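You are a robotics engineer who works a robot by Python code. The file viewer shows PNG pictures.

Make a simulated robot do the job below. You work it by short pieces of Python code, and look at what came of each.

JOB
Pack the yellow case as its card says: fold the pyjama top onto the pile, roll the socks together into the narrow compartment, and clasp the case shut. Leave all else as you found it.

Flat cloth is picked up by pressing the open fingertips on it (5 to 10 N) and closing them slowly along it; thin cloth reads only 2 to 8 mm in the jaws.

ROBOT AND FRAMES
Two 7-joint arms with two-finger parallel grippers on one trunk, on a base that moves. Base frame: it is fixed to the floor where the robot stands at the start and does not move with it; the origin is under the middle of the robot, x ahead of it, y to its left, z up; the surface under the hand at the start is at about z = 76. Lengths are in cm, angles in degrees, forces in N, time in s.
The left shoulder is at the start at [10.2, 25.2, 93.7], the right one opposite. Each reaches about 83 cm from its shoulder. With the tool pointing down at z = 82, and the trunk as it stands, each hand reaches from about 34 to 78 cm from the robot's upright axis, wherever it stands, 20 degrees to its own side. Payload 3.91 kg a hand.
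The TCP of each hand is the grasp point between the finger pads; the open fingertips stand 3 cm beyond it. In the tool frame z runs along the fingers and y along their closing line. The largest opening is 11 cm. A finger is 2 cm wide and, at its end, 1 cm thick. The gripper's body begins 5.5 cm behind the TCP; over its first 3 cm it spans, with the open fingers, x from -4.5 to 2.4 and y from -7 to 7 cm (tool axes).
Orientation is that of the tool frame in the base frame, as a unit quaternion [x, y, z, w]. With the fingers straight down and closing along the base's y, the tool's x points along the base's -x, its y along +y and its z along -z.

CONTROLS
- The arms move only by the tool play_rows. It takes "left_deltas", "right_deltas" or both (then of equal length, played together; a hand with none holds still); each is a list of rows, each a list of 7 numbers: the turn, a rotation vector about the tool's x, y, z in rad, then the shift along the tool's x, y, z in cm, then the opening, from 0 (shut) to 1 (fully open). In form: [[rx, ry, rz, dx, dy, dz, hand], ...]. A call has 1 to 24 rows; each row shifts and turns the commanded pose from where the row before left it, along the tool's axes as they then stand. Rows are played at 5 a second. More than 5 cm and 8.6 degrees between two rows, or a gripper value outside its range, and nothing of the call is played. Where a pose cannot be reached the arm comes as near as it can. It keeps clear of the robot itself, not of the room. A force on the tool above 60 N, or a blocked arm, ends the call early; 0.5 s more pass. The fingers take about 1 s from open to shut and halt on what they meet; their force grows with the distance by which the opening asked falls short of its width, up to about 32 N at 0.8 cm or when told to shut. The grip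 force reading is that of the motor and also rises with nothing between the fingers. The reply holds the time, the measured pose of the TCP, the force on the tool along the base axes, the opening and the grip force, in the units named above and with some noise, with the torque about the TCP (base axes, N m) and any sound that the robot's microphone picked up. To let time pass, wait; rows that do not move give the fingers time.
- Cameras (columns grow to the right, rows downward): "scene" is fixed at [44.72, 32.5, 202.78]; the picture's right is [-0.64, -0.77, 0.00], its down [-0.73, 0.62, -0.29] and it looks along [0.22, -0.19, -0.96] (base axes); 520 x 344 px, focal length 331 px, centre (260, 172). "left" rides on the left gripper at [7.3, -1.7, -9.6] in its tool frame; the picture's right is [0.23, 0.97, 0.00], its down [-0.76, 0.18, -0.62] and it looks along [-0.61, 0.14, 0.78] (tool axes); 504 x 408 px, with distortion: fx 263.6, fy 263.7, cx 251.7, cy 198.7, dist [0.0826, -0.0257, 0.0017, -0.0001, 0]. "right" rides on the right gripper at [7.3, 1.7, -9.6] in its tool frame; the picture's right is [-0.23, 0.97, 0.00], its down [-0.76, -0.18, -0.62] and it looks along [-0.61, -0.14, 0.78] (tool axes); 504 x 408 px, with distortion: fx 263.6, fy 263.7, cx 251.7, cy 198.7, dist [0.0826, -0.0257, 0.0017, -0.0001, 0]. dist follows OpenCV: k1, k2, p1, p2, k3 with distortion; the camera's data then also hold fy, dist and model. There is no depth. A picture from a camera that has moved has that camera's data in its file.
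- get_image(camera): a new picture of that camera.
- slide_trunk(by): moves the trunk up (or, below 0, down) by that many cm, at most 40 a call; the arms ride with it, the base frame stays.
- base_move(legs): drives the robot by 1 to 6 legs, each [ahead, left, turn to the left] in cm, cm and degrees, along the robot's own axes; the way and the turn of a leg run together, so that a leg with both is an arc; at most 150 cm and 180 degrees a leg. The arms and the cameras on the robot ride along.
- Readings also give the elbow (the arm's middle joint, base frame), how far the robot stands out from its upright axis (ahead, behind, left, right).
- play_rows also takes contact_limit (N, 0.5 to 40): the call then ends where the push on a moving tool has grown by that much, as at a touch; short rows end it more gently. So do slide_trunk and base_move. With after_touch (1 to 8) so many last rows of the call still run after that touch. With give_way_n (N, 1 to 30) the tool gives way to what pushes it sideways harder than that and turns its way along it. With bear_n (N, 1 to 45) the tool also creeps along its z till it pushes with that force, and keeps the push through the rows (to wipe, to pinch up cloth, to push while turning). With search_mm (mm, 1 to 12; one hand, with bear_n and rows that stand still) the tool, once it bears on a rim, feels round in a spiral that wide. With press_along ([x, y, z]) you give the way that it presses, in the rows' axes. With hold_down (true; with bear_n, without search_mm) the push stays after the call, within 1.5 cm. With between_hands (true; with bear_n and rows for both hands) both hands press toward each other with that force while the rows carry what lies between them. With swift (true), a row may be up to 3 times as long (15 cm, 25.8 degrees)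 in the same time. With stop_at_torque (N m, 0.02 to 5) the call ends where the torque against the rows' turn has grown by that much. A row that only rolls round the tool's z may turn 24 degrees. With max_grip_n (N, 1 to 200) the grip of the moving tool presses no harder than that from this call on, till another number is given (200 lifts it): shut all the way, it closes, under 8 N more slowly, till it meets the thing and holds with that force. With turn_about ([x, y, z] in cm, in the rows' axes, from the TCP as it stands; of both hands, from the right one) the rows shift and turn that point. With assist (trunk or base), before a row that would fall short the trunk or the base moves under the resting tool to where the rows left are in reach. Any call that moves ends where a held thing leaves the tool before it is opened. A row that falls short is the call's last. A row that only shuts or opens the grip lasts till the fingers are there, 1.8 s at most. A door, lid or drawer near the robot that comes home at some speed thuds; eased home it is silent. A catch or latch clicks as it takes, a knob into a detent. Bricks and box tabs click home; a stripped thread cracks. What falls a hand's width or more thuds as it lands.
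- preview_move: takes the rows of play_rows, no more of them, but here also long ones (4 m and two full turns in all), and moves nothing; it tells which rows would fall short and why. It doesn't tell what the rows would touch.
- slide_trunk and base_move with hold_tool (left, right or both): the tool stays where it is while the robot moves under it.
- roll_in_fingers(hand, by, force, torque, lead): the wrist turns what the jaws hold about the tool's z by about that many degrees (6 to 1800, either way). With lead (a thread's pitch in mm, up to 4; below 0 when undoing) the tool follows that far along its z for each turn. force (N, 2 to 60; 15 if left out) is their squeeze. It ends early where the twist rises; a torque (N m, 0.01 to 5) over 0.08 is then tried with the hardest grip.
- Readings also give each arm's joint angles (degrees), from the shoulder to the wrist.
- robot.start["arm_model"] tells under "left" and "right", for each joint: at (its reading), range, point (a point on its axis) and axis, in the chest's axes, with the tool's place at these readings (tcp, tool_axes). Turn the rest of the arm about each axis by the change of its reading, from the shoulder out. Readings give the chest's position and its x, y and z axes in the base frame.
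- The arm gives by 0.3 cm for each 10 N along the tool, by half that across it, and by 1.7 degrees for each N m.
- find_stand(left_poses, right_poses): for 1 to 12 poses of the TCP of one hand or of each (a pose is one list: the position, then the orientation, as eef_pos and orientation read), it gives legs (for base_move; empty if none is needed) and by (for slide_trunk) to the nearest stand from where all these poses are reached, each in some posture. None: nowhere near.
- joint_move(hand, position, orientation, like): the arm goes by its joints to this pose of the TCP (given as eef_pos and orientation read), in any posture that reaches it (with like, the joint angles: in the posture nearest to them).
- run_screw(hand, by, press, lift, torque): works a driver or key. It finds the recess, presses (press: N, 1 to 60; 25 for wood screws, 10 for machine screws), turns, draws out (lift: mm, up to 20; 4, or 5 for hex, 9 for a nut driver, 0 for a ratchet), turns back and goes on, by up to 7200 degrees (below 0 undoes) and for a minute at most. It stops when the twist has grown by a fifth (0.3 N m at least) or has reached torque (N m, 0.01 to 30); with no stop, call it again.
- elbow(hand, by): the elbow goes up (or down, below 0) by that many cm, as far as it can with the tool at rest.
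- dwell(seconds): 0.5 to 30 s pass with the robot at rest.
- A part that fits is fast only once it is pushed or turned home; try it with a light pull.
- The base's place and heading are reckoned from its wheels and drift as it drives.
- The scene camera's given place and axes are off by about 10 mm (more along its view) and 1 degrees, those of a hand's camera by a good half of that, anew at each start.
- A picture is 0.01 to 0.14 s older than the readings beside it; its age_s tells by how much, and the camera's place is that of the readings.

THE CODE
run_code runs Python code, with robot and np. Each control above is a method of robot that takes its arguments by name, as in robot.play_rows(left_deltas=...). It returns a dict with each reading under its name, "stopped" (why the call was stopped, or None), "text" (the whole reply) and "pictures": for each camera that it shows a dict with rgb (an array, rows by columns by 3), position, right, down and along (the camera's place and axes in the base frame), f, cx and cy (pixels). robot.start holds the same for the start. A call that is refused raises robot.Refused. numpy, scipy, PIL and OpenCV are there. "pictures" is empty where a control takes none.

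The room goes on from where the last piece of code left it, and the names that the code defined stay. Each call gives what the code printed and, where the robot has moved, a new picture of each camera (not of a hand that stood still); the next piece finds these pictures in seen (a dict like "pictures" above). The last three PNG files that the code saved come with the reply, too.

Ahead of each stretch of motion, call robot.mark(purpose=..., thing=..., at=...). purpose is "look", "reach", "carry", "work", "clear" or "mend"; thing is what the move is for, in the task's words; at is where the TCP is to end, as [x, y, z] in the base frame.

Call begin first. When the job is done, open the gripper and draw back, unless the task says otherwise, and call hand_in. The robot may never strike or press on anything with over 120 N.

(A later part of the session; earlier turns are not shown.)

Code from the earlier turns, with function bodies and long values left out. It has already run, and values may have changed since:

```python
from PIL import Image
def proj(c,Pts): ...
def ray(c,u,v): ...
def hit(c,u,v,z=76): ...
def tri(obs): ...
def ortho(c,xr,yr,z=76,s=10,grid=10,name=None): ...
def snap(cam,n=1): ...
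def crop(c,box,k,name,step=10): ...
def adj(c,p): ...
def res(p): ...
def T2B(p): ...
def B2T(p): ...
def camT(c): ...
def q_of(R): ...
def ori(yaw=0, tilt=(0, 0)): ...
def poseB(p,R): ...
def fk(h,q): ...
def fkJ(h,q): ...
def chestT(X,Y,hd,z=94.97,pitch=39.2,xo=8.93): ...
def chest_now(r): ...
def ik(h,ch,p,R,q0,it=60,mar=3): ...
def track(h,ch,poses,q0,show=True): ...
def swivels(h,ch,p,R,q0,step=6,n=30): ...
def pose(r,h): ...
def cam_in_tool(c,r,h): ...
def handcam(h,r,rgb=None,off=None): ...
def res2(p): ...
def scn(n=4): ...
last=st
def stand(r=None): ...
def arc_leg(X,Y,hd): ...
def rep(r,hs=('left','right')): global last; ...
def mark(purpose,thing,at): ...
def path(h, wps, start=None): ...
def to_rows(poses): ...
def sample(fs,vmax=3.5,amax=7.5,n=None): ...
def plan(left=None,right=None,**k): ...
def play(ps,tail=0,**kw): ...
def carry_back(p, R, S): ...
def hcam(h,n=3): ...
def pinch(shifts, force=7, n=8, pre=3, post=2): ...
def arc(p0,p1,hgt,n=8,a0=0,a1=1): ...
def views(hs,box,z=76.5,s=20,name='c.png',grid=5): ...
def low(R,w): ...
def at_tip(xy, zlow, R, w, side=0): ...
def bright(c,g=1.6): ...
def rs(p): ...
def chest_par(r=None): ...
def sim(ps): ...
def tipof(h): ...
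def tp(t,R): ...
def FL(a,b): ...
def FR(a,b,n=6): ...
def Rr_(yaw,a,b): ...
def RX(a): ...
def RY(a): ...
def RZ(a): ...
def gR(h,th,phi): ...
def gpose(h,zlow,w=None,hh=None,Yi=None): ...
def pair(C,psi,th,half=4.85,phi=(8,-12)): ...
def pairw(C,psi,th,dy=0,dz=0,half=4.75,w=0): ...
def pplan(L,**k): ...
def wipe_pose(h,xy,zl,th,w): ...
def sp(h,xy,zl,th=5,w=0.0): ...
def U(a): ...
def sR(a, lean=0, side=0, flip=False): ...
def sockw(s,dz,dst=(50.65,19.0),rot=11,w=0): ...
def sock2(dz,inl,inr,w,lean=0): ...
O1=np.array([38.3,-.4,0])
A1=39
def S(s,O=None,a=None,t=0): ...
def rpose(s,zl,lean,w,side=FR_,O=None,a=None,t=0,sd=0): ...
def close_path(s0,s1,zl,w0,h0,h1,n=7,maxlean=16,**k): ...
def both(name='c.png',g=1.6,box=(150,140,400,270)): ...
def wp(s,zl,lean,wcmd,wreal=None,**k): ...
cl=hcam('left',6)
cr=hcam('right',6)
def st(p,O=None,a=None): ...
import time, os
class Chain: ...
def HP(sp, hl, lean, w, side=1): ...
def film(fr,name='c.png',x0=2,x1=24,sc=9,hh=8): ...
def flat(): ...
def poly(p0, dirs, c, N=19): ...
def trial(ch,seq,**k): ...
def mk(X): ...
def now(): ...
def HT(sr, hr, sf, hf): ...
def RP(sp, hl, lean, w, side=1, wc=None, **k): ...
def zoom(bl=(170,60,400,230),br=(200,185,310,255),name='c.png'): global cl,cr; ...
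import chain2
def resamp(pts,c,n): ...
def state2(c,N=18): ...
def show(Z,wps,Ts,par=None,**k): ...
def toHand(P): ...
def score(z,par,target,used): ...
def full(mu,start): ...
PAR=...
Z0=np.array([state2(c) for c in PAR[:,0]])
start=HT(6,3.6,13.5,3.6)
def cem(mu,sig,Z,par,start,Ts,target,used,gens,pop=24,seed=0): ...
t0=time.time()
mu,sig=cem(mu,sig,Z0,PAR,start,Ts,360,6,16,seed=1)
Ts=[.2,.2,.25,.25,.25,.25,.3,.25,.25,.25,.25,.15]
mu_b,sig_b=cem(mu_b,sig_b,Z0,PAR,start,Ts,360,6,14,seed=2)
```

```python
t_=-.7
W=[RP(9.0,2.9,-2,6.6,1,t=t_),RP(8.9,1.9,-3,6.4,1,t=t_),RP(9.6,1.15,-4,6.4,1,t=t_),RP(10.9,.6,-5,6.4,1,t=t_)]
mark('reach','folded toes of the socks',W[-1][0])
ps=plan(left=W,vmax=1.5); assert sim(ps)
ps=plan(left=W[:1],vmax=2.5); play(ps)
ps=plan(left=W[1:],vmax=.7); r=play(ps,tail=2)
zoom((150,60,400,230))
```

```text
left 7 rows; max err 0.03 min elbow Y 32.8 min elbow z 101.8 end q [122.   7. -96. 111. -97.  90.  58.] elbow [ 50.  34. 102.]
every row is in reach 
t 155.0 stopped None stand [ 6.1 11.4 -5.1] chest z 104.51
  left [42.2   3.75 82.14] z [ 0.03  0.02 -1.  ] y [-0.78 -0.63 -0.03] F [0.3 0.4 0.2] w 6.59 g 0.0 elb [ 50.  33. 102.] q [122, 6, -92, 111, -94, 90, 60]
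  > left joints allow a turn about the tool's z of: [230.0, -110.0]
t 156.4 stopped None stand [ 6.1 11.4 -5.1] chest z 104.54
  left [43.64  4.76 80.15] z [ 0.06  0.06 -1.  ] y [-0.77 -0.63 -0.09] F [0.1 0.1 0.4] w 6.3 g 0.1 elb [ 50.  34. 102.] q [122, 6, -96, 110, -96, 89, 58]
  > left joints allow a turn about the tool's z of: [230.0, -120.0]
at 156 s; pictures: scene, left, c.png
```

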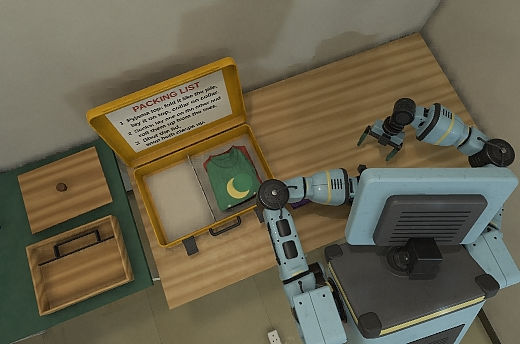

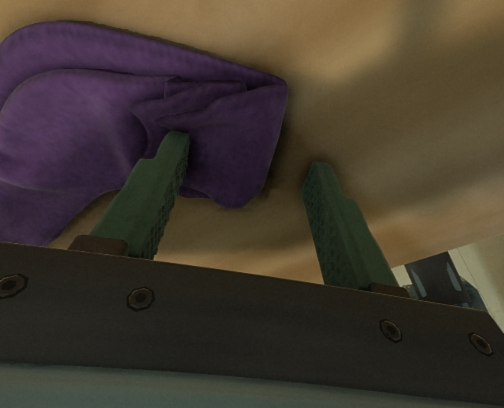

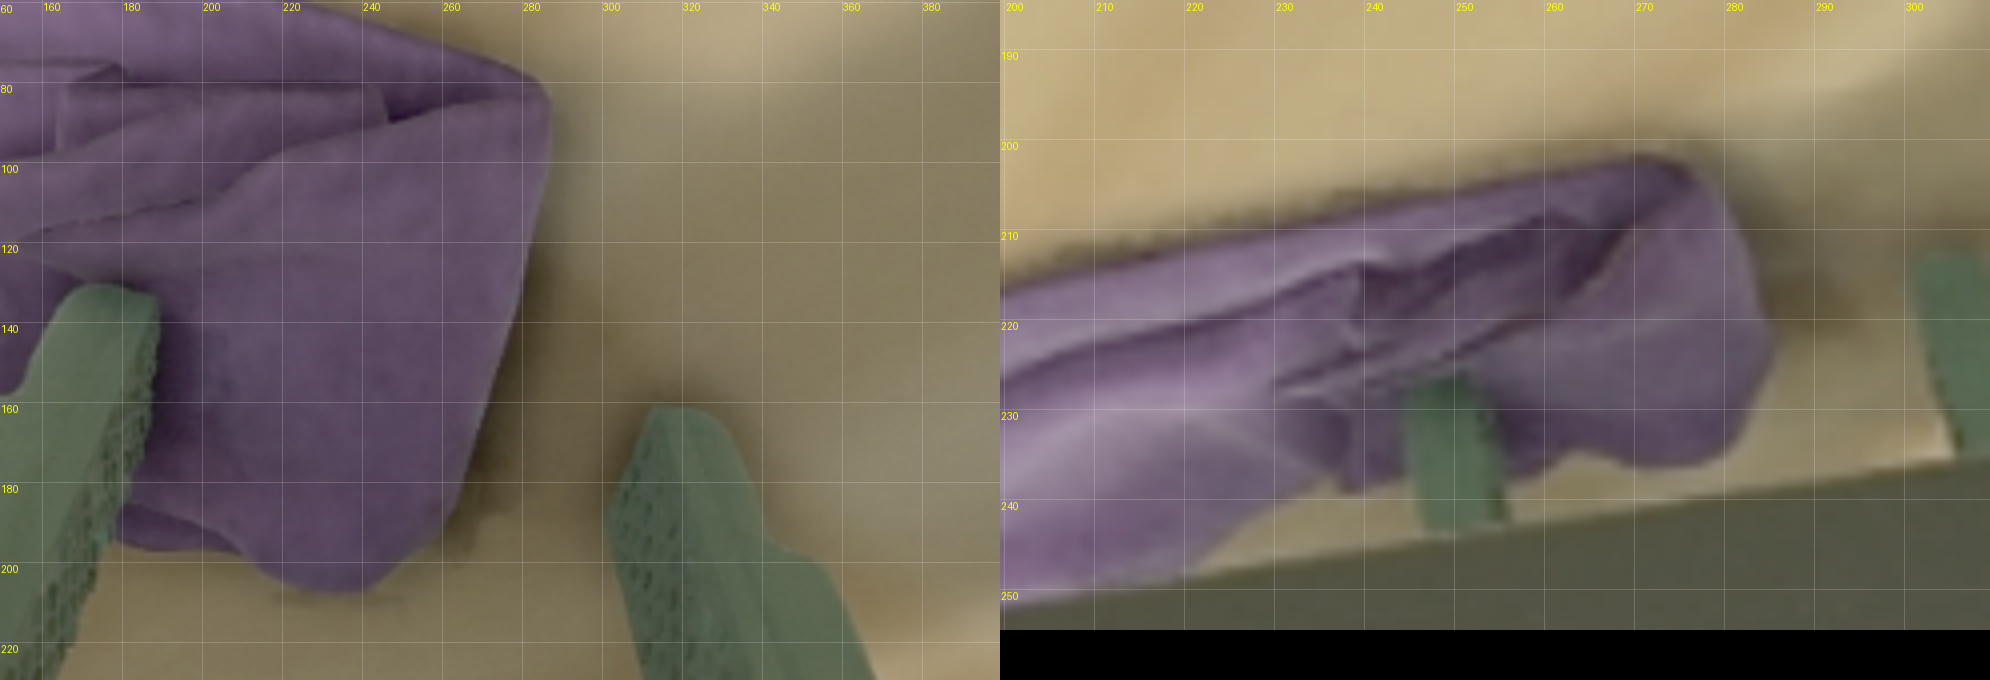

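```python
def FP(sf,hf,lean,w,wc=None,**k):
    # front pad edge over sf, the front finger's own lowest corner at hf
    R=sR(k.get('a',A1) or A1,lean,0,True); c=np.array([[x,-(w/2+t),3] for x in(-.95,.95) for t in(0,.8)]); zl=R.apply(c)[:,2].min()
    o=R.apply([0,-w/2,3]); xy=S(sf,k.get('O'),k.get('a'),k.get('t',0))
    return (np.array([xy[0]-o[0],xy[1]-o[1],76.2+hf-zl]),R,w if wc is None else wc)
hf0=1.15
seq=[FP(10.9,hf0,-5,6.4,t=t_)]*3+[FP(10.9,hf0,l,w,t=t_) for l,w in[(-5.3,5.6),(-6,4.8),(-6,4.2),(-5,3.7),(-2.5,3.2),(1,2.7)]]
print(seq[0][0],pose(last,'left')[0])
mark('work','socks: second turn',seq[-1][0])
r=play({'left':seq},tail=1,bear_n=4)
def tips(h='left',O=None,a=None):
    p,R=pose(last,h); w=last[h+'_width']; print('front',st(p+R.apply([0,-w/2,3]),O,a),'rear',st(p+R.apply([0,w/2,3]),O,a))
tips(); zoom((150,60,400,230))
```

```text
[43.64976471  4.83288574 80.05968572] [43.63757049  4.76249323 80.15      ]
t 158.5 stopped None stand [ 6.1 11.4 -5.1] chest z 104.54
  left [45.33  6.23 80.05] z [-0.01 -0.01 -1.  ] y [-0.78 -0.63  0.02] F [-0.3 -0.6  3.4] w 2.62 g 0.0 elb [ 50.  37. 101.] q [120, 12, -94, 110, -94, 86, 52]
  > left joints allow a turn about the tool's z of: [220.0, -120.0]
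front [10.9  -0.72  0.83] rear [ 8.28 -0.72  0.87]
at 158 s; pictures: scene, left, c.png
```

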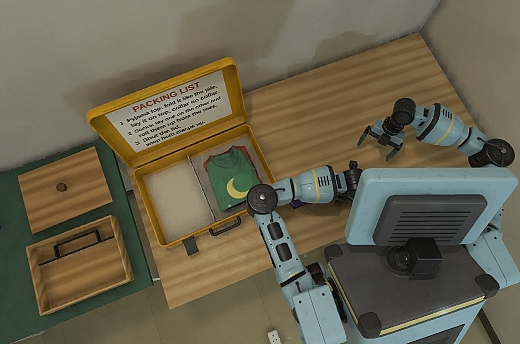

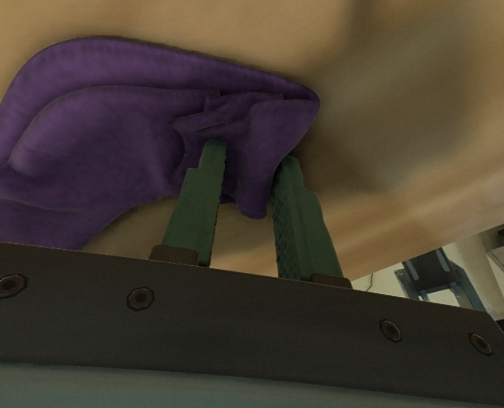

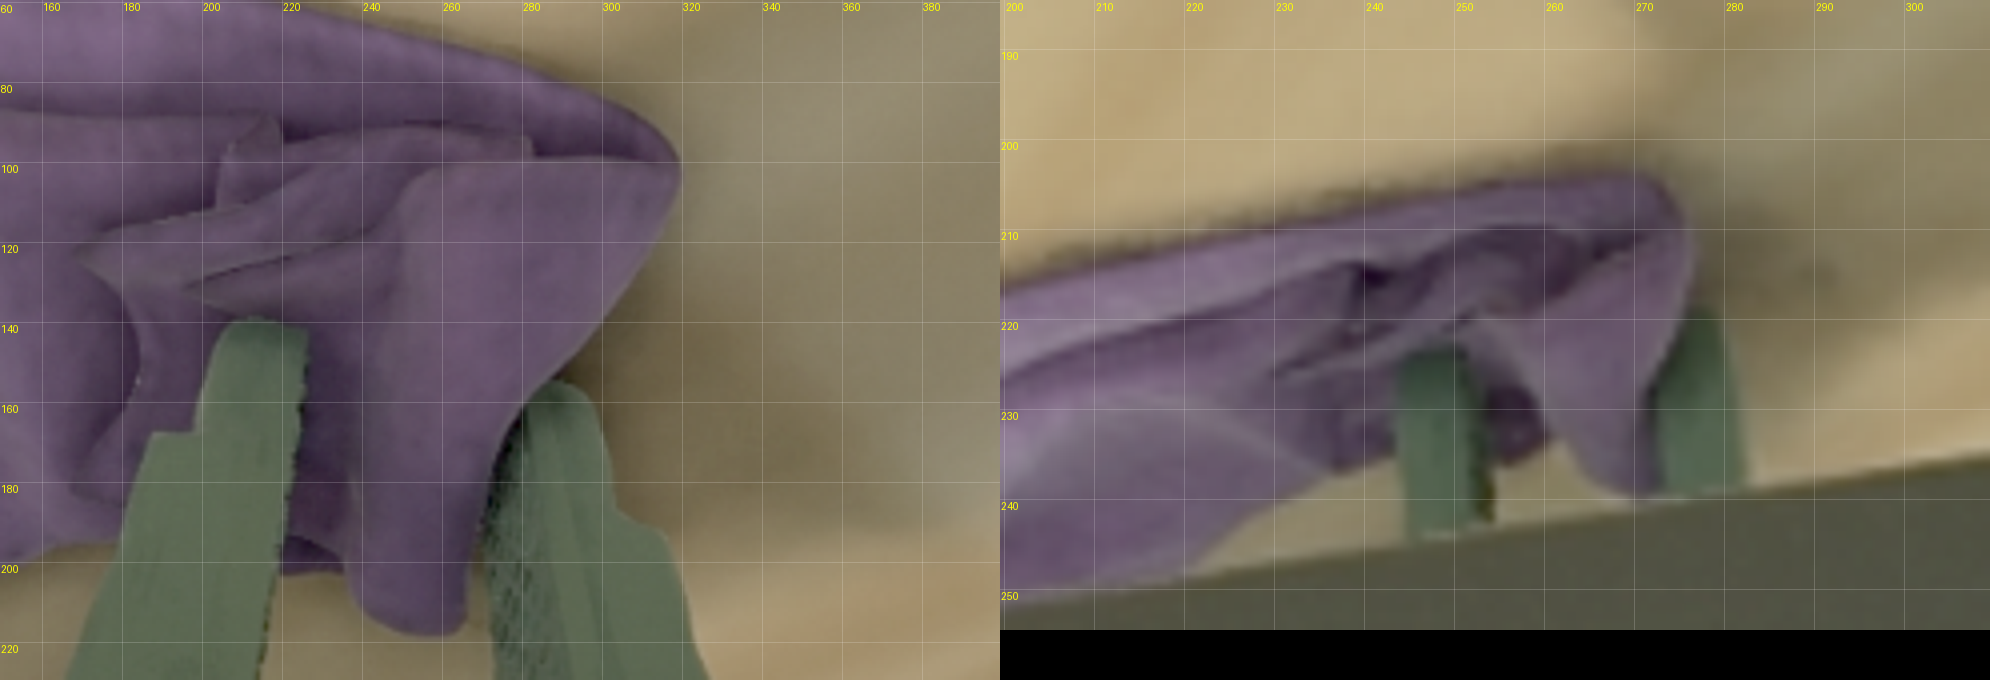

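```python
hf0=.83
seq=[FP(10.9,hf0,1,2.7,t=t_)]+[FP(10.9,hf0,l,w,wc,t=t_) for l,w,wc in[(-3.5,2.35,2.35),(-7,1.95,1.95),(-8,1.55,1.55),(-8,1.2,1.1),(-8,1.1,.5),(-8,1.1,0)]]
r=play({'left':seq},tail=3,bear_n=4)
tips(); zoom((170,60,370,230))
```

```text
t 165.2 stopped None stand [ 6.1 11.4 -5.1] chest z 104.54
  left [45.61  6.37 79.86] z [ 0.11  0.09 -0.99] y [-0.77 -0.62 -0.14] F [-0.4  0.4  3.9] w 0.7 g 8.3 elb [ 50.  35. 102.] q [123, 8, -97, 110, -98, 90, 57]
  > left joints allow a turn about the tool's z of: [230.0, -120.0]
front [10.71 -0.66  0.74] rear [10.01 -0.66  0.64]
at 165 s; pictures: scene, left, c.png
```

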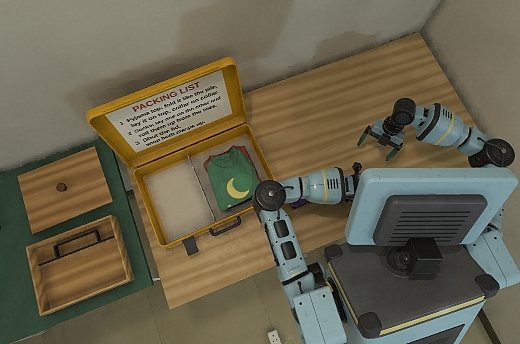

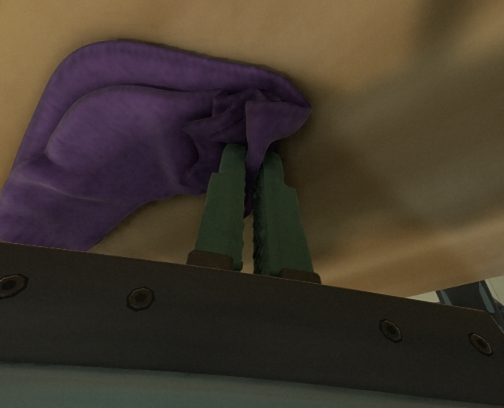

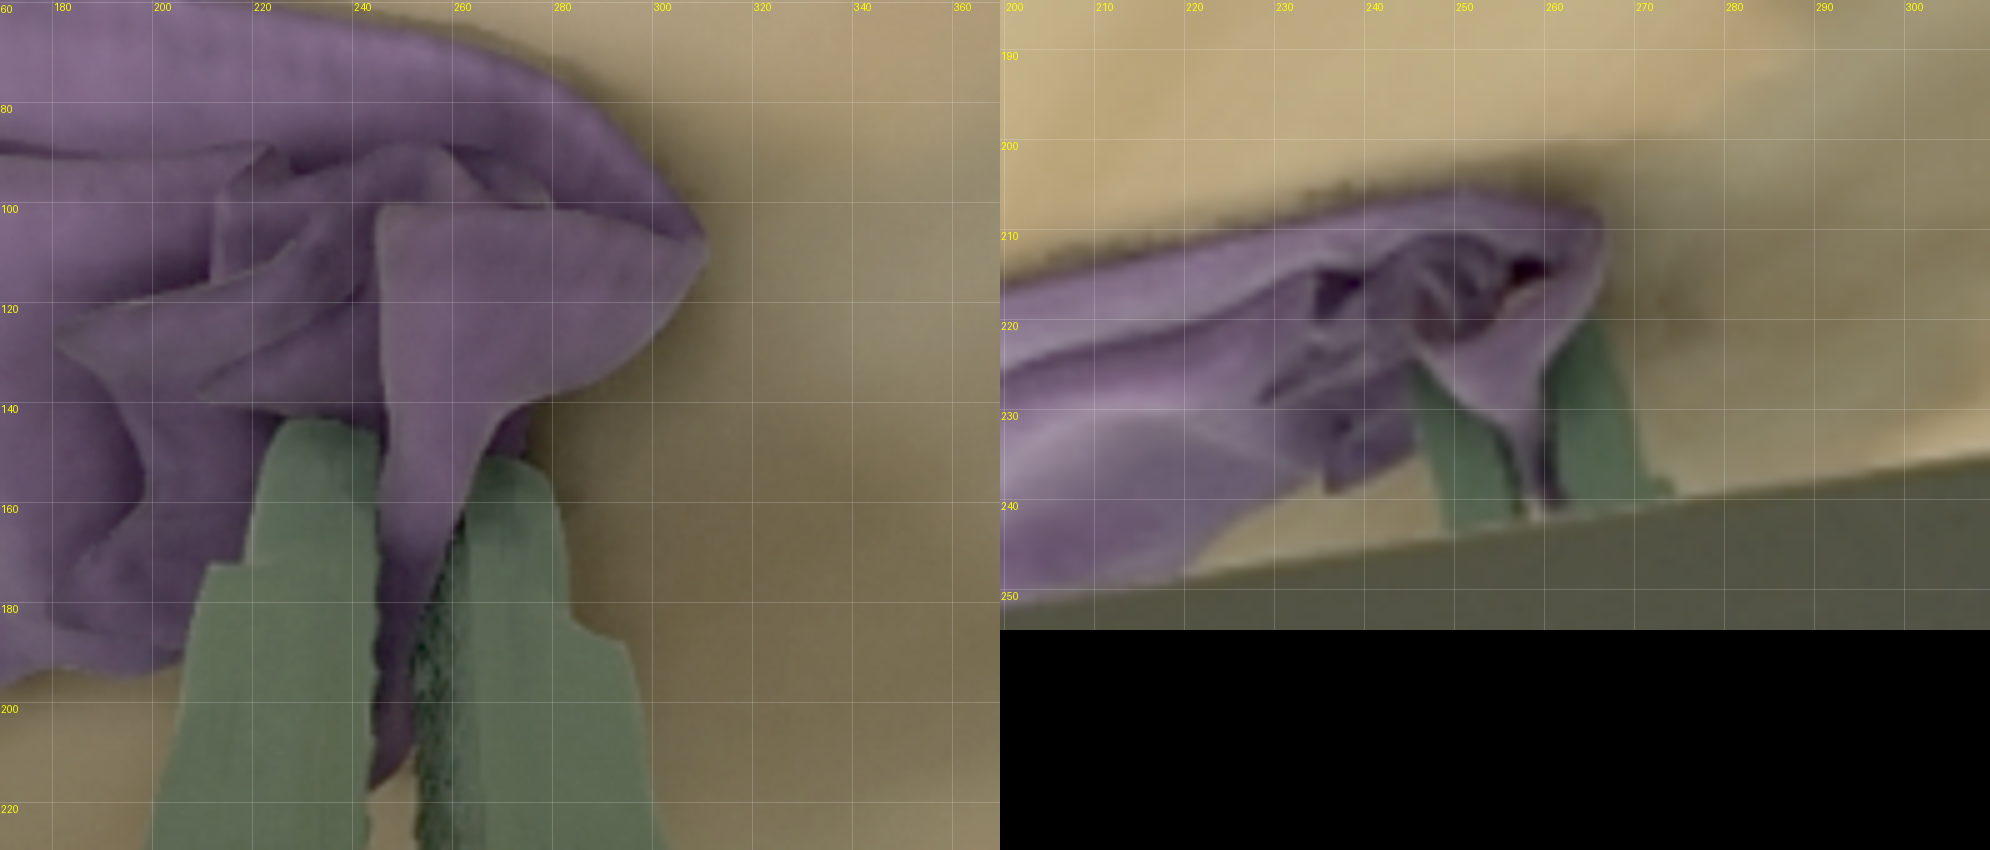

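```python
W=[FP(10.9,2.2,-4,.8,0,t=t_),FP(11.9,3.9,12,.8,0,t=t_)]
mark('work','socks: second turn',FP(15.4,1.2,48,.8,0,t=t_)[0])
ps=plan(left=W,vmax=1.2,amax=6); assert sim(ps); r=play(ps)
tips(); zoom((150,40,370,230),(200,185,310,255))
```

```text
left 4 rows; max err 0.04 min elbow Y 34.7 min elbow z 100.9 end q [119.  19. -88. 108. -85.  84.  42.] elbow [ 49.  41. 101.]
every row is in reach 
t 166.4 stopped None stand [ 6.1 11.4 -5.1] chest z 104.53
  left [47.35  7.84 83.1 ] z [-0.16 -0.13 -0.98] y [-0.76 -0.62  0.21] F [0.  0.9 0.2] w 0.67 g 7.7 elb [ 49.  41. 101.] q [119, 19, -88, 108, -85, 84, 42]
  > left joints allow a turn about the tool's z of: [210.0, -130.0]
front [11.92 -0.72  3.9 ] rear [11.27 -0.72  4.04]
at 166 s; pictures: scene, left, c.png
```

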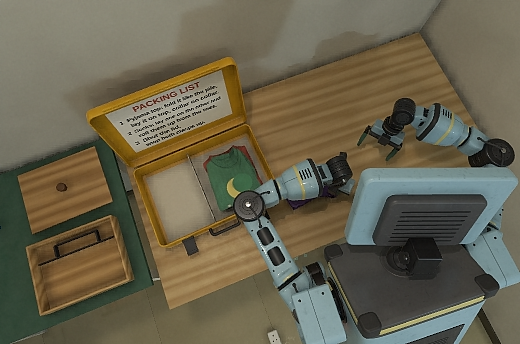

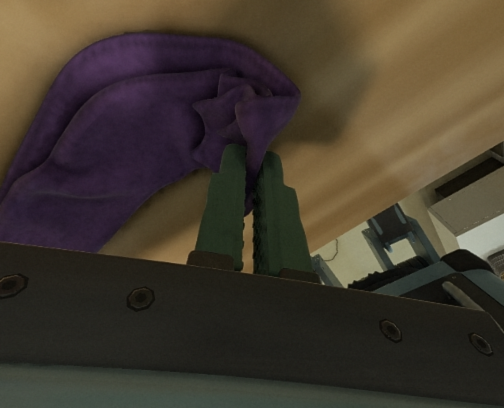

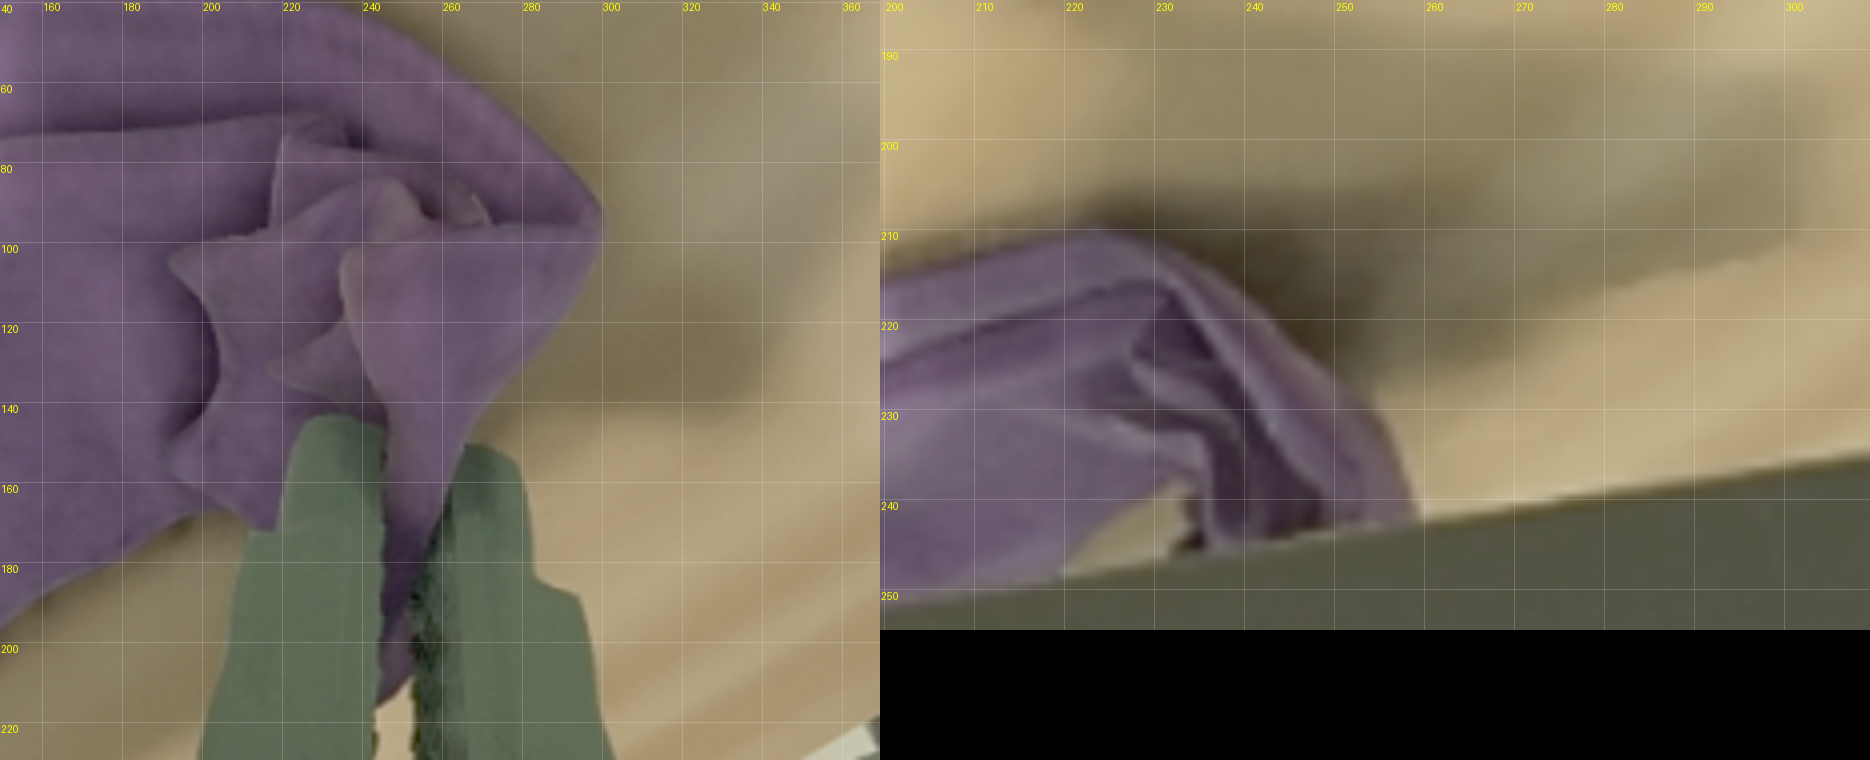

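```python
for n_,l_,r_ in [('inner horn near',(192,105),(222,230)),('pleat',(221,73),(227,223))]:
    p,e=tri([(cl,*l_),(cr,*r_)]); print(n_,p.round(1),st(p),np.round(e,2))
O2=np.array([49.4,10.4,0]); A2=70
print(O1,U(10))
O2=O2[:len(O1)]
def clear(ps,h='left'):
    o=track(h,chest_now(last),[(p,R) for p,R,w in ps[h]],last[h+'_joint angles'],False); m=99
    for q,e,pts in o:
        for a,b,rad in[(pts[3],pts[5],5.6),(pts[1],pts[3],5.5)]:
            P=a+np.linspace(0,1,15)[:,None]*(b-a)
            d=np.linalg.norm(np.maximum(np.maximum(np.array([51.5,28,70])-P,P-np.array([83,75,85])),0),axis=1)-rad; m=min(m,d.min(),(P[P[:,0]>25][:,2].min(initial=200)-rad-76.2))
    print('arm clearance %.1f'%m,'elbow',o[-1][2][3].round(0),'wrist',o[-1][2][5].round(0)); return m
W=[FP(13.3,3.6,30,.8,0,t=-.8),FP(-1.0,2.2,46,.8,0,O=O2,a=60),FP(0.2,1.2,48,.8,0,O=O2,a=A2)]
ps=plan(left=W,vmax=1.2,amax=6); sim(ps); clear(ps)
```

```text
inner horn near [50.   8.  77.5] [14.4   0.79  1.34] [0.21 0.21]
pleat [50.2  5.9 77.6] [13.15  2.59  1.35] [0.2 0.2]
[38.3 -0.4  0. ] [0.98480775 0.17364818 0.        ]
left 10 rows; max err 0.00 min elbow Y 41.1 min elbow z 92.6 end q [ 98.  42. -77. 111. -75.  57.  41.] elbow [42. 54. 93.]
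every row is in reach 
arm clearance 2.3 elbow [42. 54. 93.] wrist [55. 26. 93.]
at 166 s; pictures: scene
```

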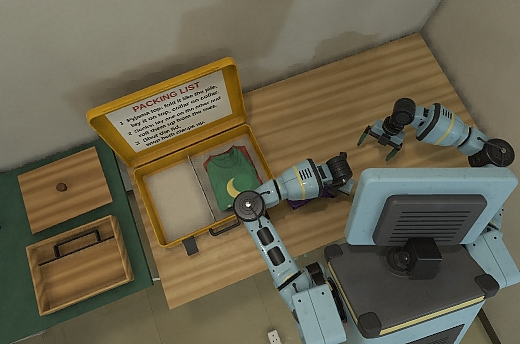

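```python
W=[FP(12.6,4.3,32,.8,0,t=-.7),FP(-1.9,4.2,48,.8,0,O=O2,a=48),FP(-.4,3.1,48,.8,0,O=O2,a=60),FP(0.7,1.4,48,.8,0,O=O2,a=A2)]
ps=plan(left=W,vmax=1.2,amax=6); assert sim(ps); assert clear(ps)>1.5
r=play(ps); tips(O=O2,a=A2); zoom((130,40,370,240),(170,185,290,262))
```

```text
left 11 rows; max err 0.00 min elbow Y 41.1 min elbow z 92.8 end q [ 99.  43. -77. 111. -74.  57.  41.] elbow [42. 54. 93.]
every row is in reach 
arm clearance 2.5 elbow [42. 54. 93.] wrist [55. 26. 93.]
t 169.0 stopped None stand [ 6.1 11.4 -5.1] chest z 104.54
  left [50.21 12.86 80.53] z [-0.26 -0.7  -0.67] y [-0.23 -0.63  0.74] F [-0.3  0.7  0.1] w 0.64 g 7.2 elb [42. 54. 93.] q [99, 43, -77, 111, -74, 57, 41]
  > left joints allow a turn about the tool's z of: [210.0, -200.0]
front [ 0.57 -0.09  2.09] rear [ 0.14 -0.09  2.57]
at 169 s; pictures: scene, left, c.png
```

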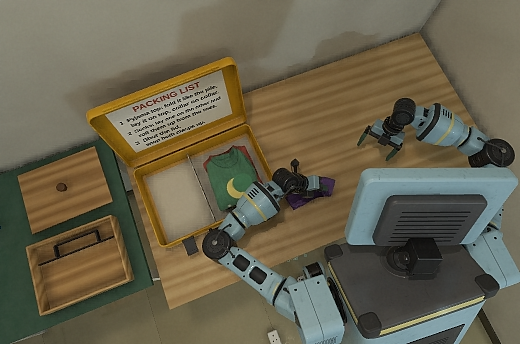

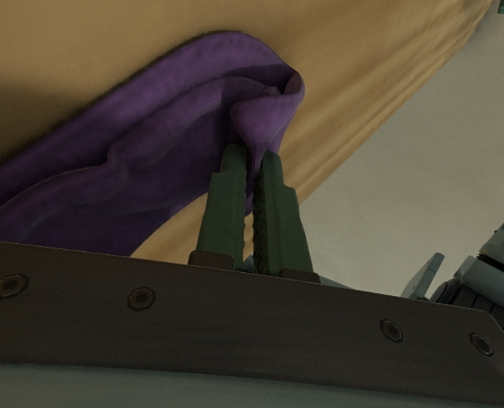

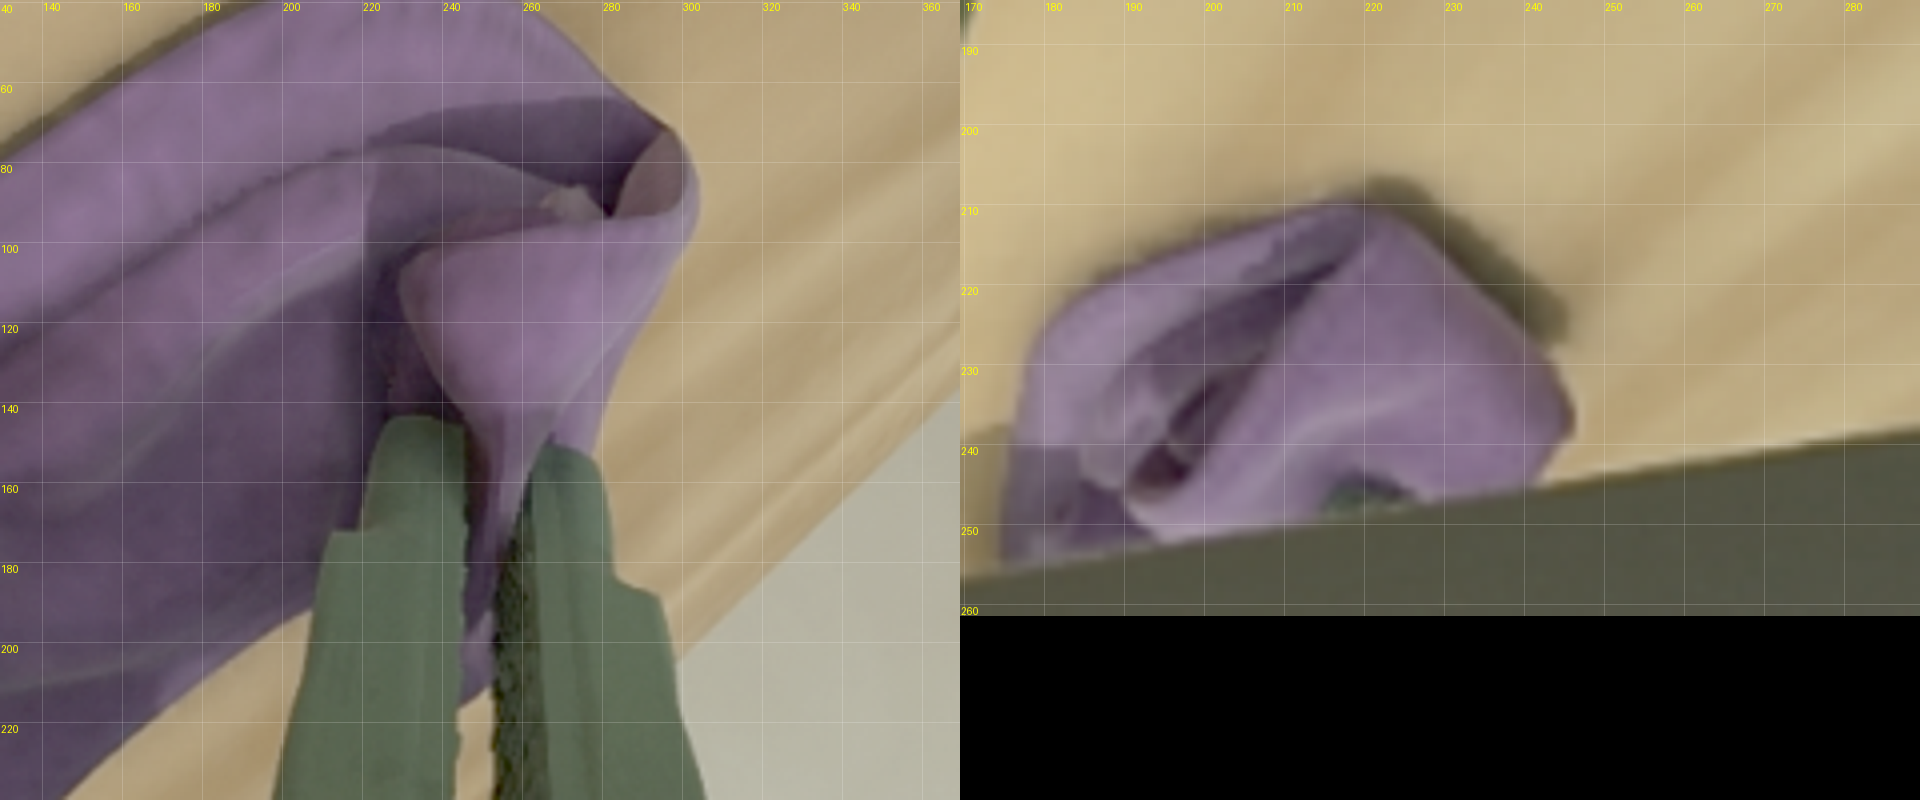

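```python
def HR(hd,O,a,t=0,wc=None):
    R=sR(a,hd[2],0,True); return (tp(np.r_[S(hd[0],O,a,t),76.2+hd[1]],R),R,float(hd[3]) if wc is None else wc)
def Q(sr,hr,sf,hf,O,a,t=0,wc=None): return HR(toHand(np.array([sr,hr,sf,hf],float)),O,a,t,wc)
W=[Q(.2,2.6,1.9,1.2,O2,A2),Q(.6,2.2,4.0,1.1,O2,A2+3),Q(1.4,1.9,6.2,1.3,O2,A2+7),Q(.8,3.9,6.8,3.3,O2,A2+10),Q(-1.6,4.2,6.0,4.0,O2,A2+12)]
mark('work','socks: press the second turn down',W[2][0])
ps=plan(left=W,vmax=1.3,amax=6.5); assert sim(ps); assert clear(ps)>1.5
r=play(ps); tips(O=O2,a=A2); zoom((130,30,400,240),(150,185,280,265))
```

```text
left 10 rows; max err 0.05 min elbow Y 44.0 min elbow z 92.8 end q [123.  24. -91. 113. -91.  88.  86.] elbow [ 49.  44. 103.]
every row is in reach 
arm clearance 2.5 elbow [ 49.  44. 103.] wrist [ 50.  13. 102.]
t 171.4 stopped None stand [ 6.1 11.4 -5.1] chest z 104.56
  left [49.75 12.69 83.29] z [ 0.   -0.02 -1.  ] y [-0.14 -0.99  0.02] F [0.1 0.7 0.3] w 7.55 g 0.0 elb [ 49.  44. 103.] q [122, 24, -90, 113, -92, 88, 86]
  > left joints allow a turn about the tool's z of: [250.0, -80.0]
front [ 5.89 -1.22  4.  ] rear [-1.49  0.36  4.18]
at 171 s; pictures: scene, left, c.png
```

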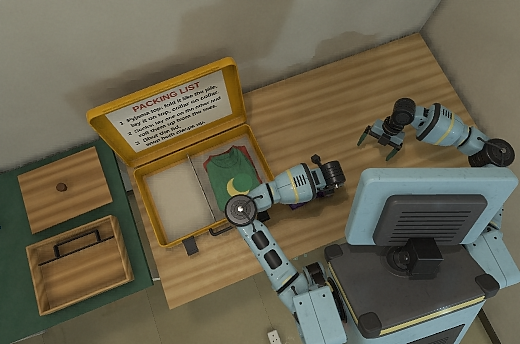

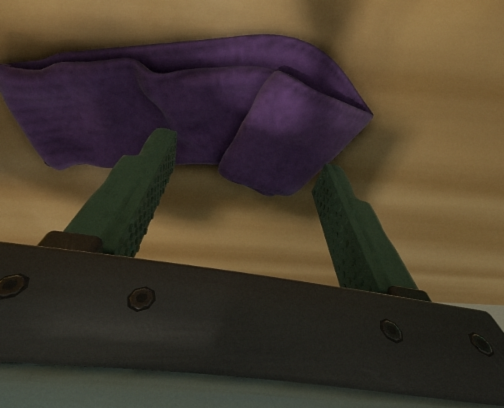

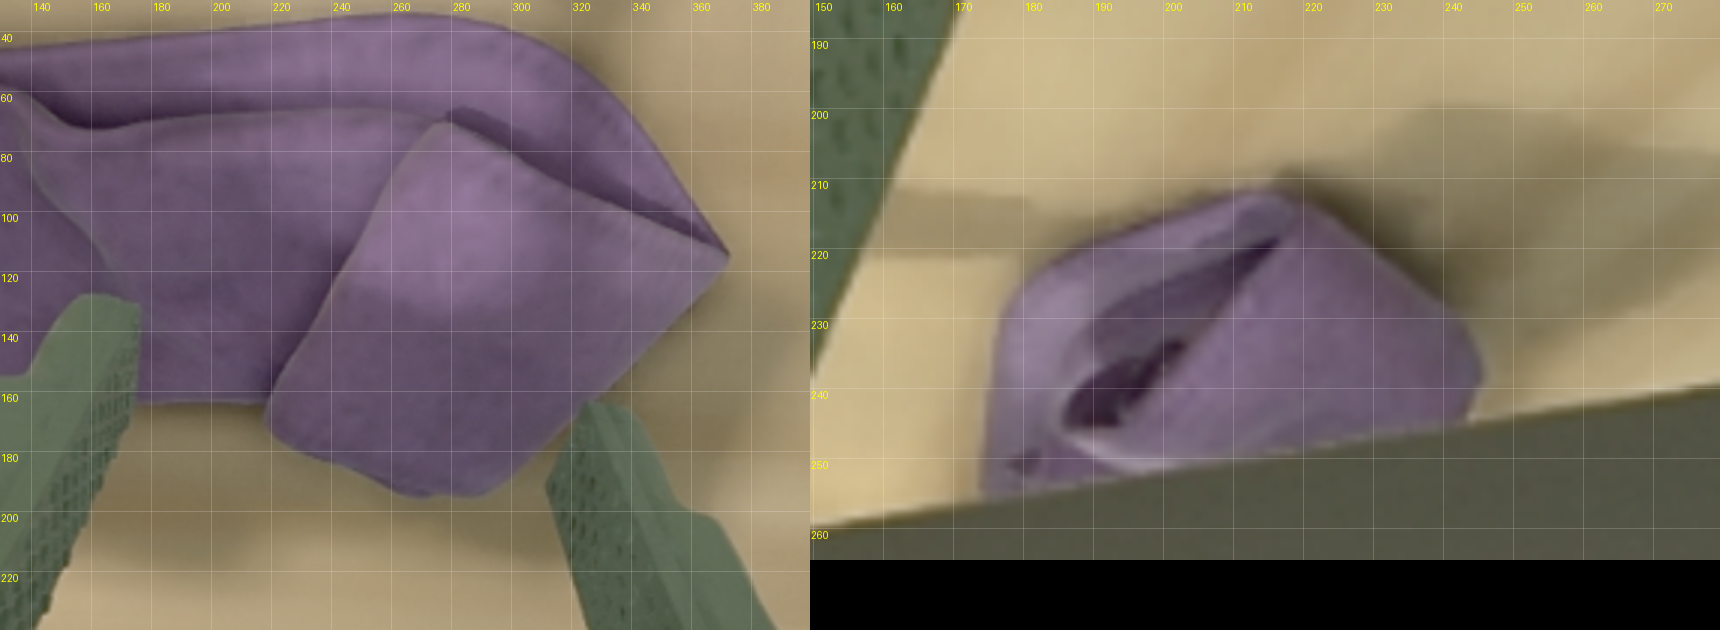

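```python
for n_,l_,r_ in [('rear outer',(372,115),(216,213)),('front outer',(278,70),(186,245)),('rear inner',(290,195),(245,238))]:
    p,e=tri([(cl,*l_),(cr,*r_)]); print(n_,p.round(1),np.round(e,2))
for z in (76.8,77.3,77.8): print(z,hit(cl,220,170,z).round(1),hit(cl,245,120,z).round(1),hit(cl,265,195,z).round(1))
a=ortho(cl,(42,57),(2,29),76.5,40,1); b=ortho(cl,(42,57),(2,29),77.6,40,1)
im=Image.new('RGB',(a.size[0],a.size[1]*2)); im.paste(a,(0,0)); im.paste(b,(0,a.size[1])); im.point(lambda v:min(255,v*1.7)).save('c.png')
```

```text
rear outer [51.5  5.3 76.7] [0.01 0.01]
front outer [53.7 11.6 78.5] [0.23 0.23]
rear inner [45.9  9.4 77.7] [0.03 0.03]
76.8 [47.  14.4 76.8] [50.7 12.9 76.8] [45.1 11.  76.8]
77.3 [47.3 14.3 77.3] [50.9 12.9 77.3] [45.5 11.1 77.3]
77.8 [47.6 14.3 77.8] [51.1 13.  77.8] [45.8 11.2 77.8]
at 171 s; pictures: c.png
```

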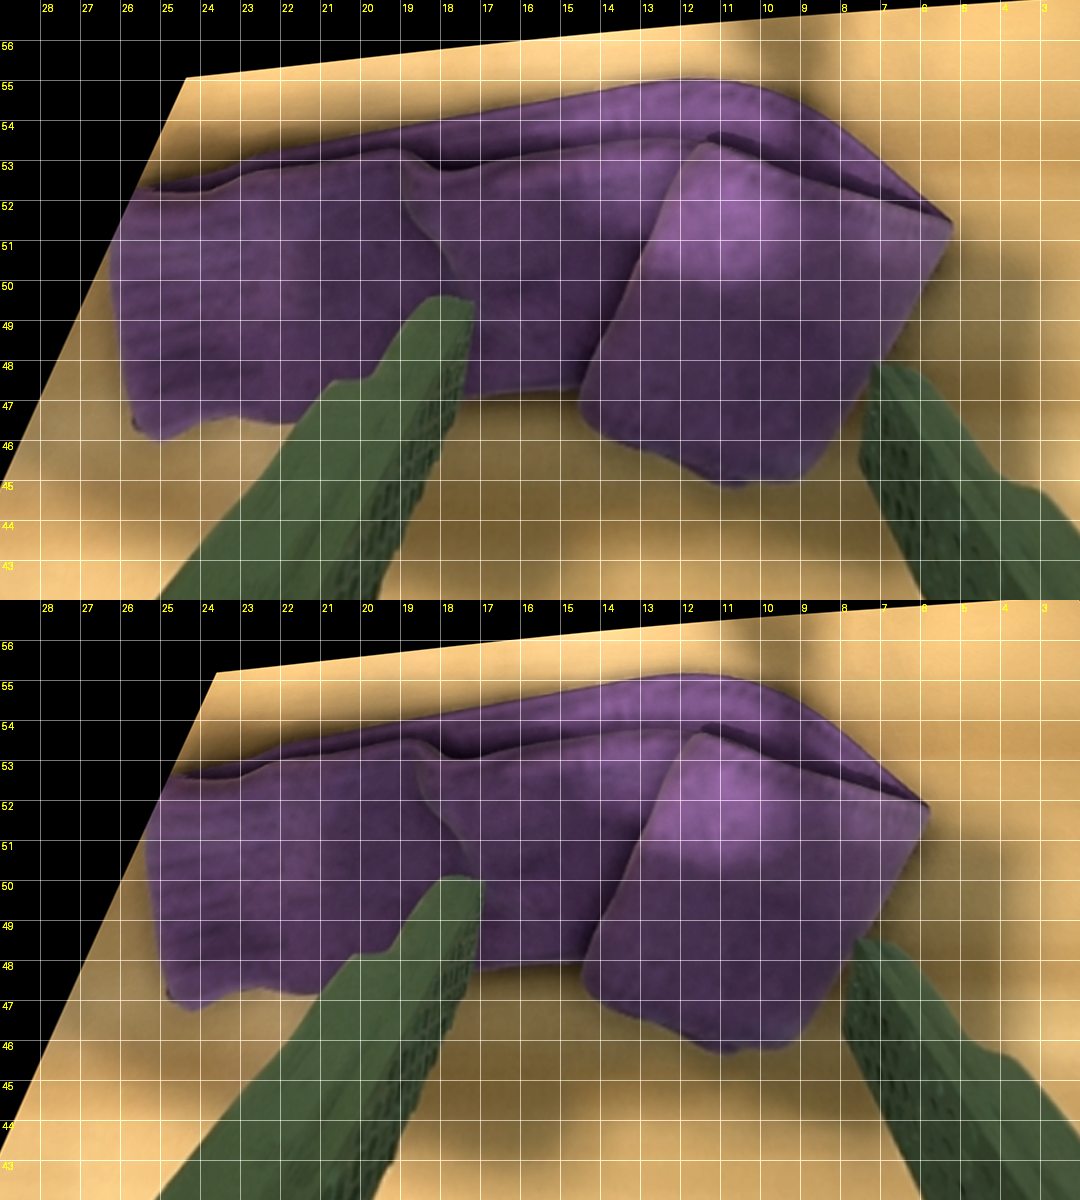

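```python
def loopstate(c,N,outer,inner):
    # polylines from the toe to the table; laid out so that a node sits on the given path's start
    return resamp(outer,c,N)+resamp(inner,c,N)
def spiral(c,N,cells_o,cells_i):
    pass
PAR=np.array([[1.3,3,.8,.5,.8],[1.3,4,1.2,.5,.8],[1.3,6,1.8,.8,.6],[1.3,10,1.4,.6,.9],[1.5,3,.6,.8,.8],[1.5,8,2.0,.6,.6],[1.7,5,1.0,.8,.8],[1.7,7,1.6,.4,.6]])
Zs=np.array([state2(c,24) for c in PAR[:,0]])
real2=np.array([[2.4,2.9,9,3.1],[2.5,1.9,8.9,2.2],[4.5,.3,10.9,.75],[6.7,.2,10.9,.6],[8.3,.6,10.9,.55],[9.9,.5,10.8,.55],[10.1,2.2,10.9,2.2],[11.2,4,11.9,3.9],[12.9,4.8,13.5,4.2],[14.4,3.7,15,3.1],[15.5,2,16.1,1.4],[15.6,2.6,17.3,1.2],[16,2.2,19.4,1.1],[16.8,1.9,21.6,1.3]])
z3=show(Zs,full(real2,start),[.2]*14+[.25,.3],x0=4,x1=22,sc=10,hh=5.5)
```

```text
[431. 533. 368. 814. 537. 529. 421. 550.]
at 171 s; pictures: c.png
```

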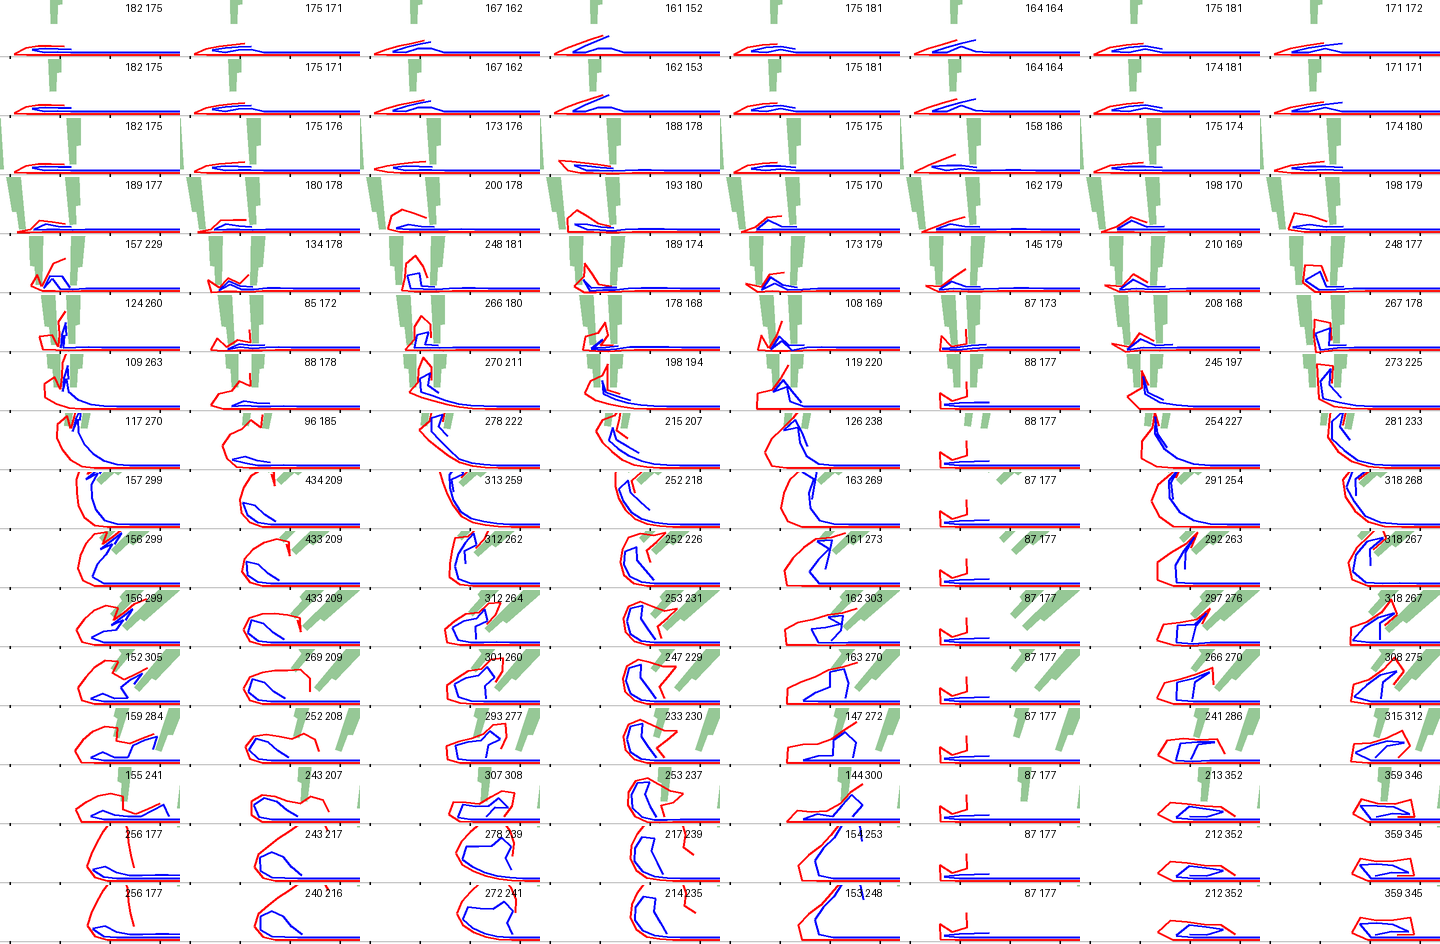

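```python
O3=np.array([49.65,10.2,0]); A3=62; k3=dict(O=O3,a=A3,t=0.1)
W=[FP(1.0,3.0,-4,6.4,**k3),FP(1.0,2.3,-6,6.3,**k3),FP(1.5,1.85,-7,6.3,**k3),FP(2.4,1.55,-8,6.3,**k3)]
mark('reach','sock roll',W[-1][0])
ps=plan(left=W,vmax=1.0,amax=7); assert sim(ps); r=play(ps); tips(O=O3,a=A3)
hf0=1.55
seq=[FP(2.4,hf0,-8,6.3,**k3)]*3+[FP(2.4,hf0,l,w,**k3) for l,w in[(-9,5.5),(-9.5,4.9),(-9,4.3),(-7.5,3.8),(-5,3.3)]]
mark('work','socks: third turn',seq[-1][0])
r=play({'left':seq},tail=1,bear_n=4)
tips(O=O3,a=A3); zoom((130,40,370,240),(150,185,280,265))
```

```text
left 8 rows; max err 0.04 min elbow Y 37.0 min elbow z 102.4 end q [123.  13. -96. 107. -96.  92.  71.] elbow [ 50.  37. 102.]
every row is in reach 
t 173.5 stopped None stand [ 6.1 11.4 -5.1] chest z 104.56
  left [49.24  9.14 80.31] z [ 0.06  0.12 -0.99] y [-0.46 -0.88 -0.13] F [0.5 0.6 0.9] w 6.24 g 0.0 elb [ 50.  38. 102.] q [122, 13, -96, 107, -96, 92, 71]
  > left joints allow a turn about the tool's z of: [240.0, -100.0]
front [2.37 0.13 1.56] rear [-3.82  0.14  0.72]
t 175.4 stopped None stand [ 6.1 11.4 -5.1] chest z 104.56
  left [50.04 10.53 80.17] z [ 0.04  0.08 -1.  ] y [-0.47 -0.88 -0.09] F [0.4 0.4 1.9] w 3.2 g 0.7 elb [ 50.  40. 102.] q [121, 17, -95, 108, -96, 90, 68]
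  > left joints allow a turn about the tool's z of: [240.0, -100.0]
front [2.34 0.18 1.13] rear [-0.85  0.18  0.84]
at 175 s; pictures: scene, left, c.png
```

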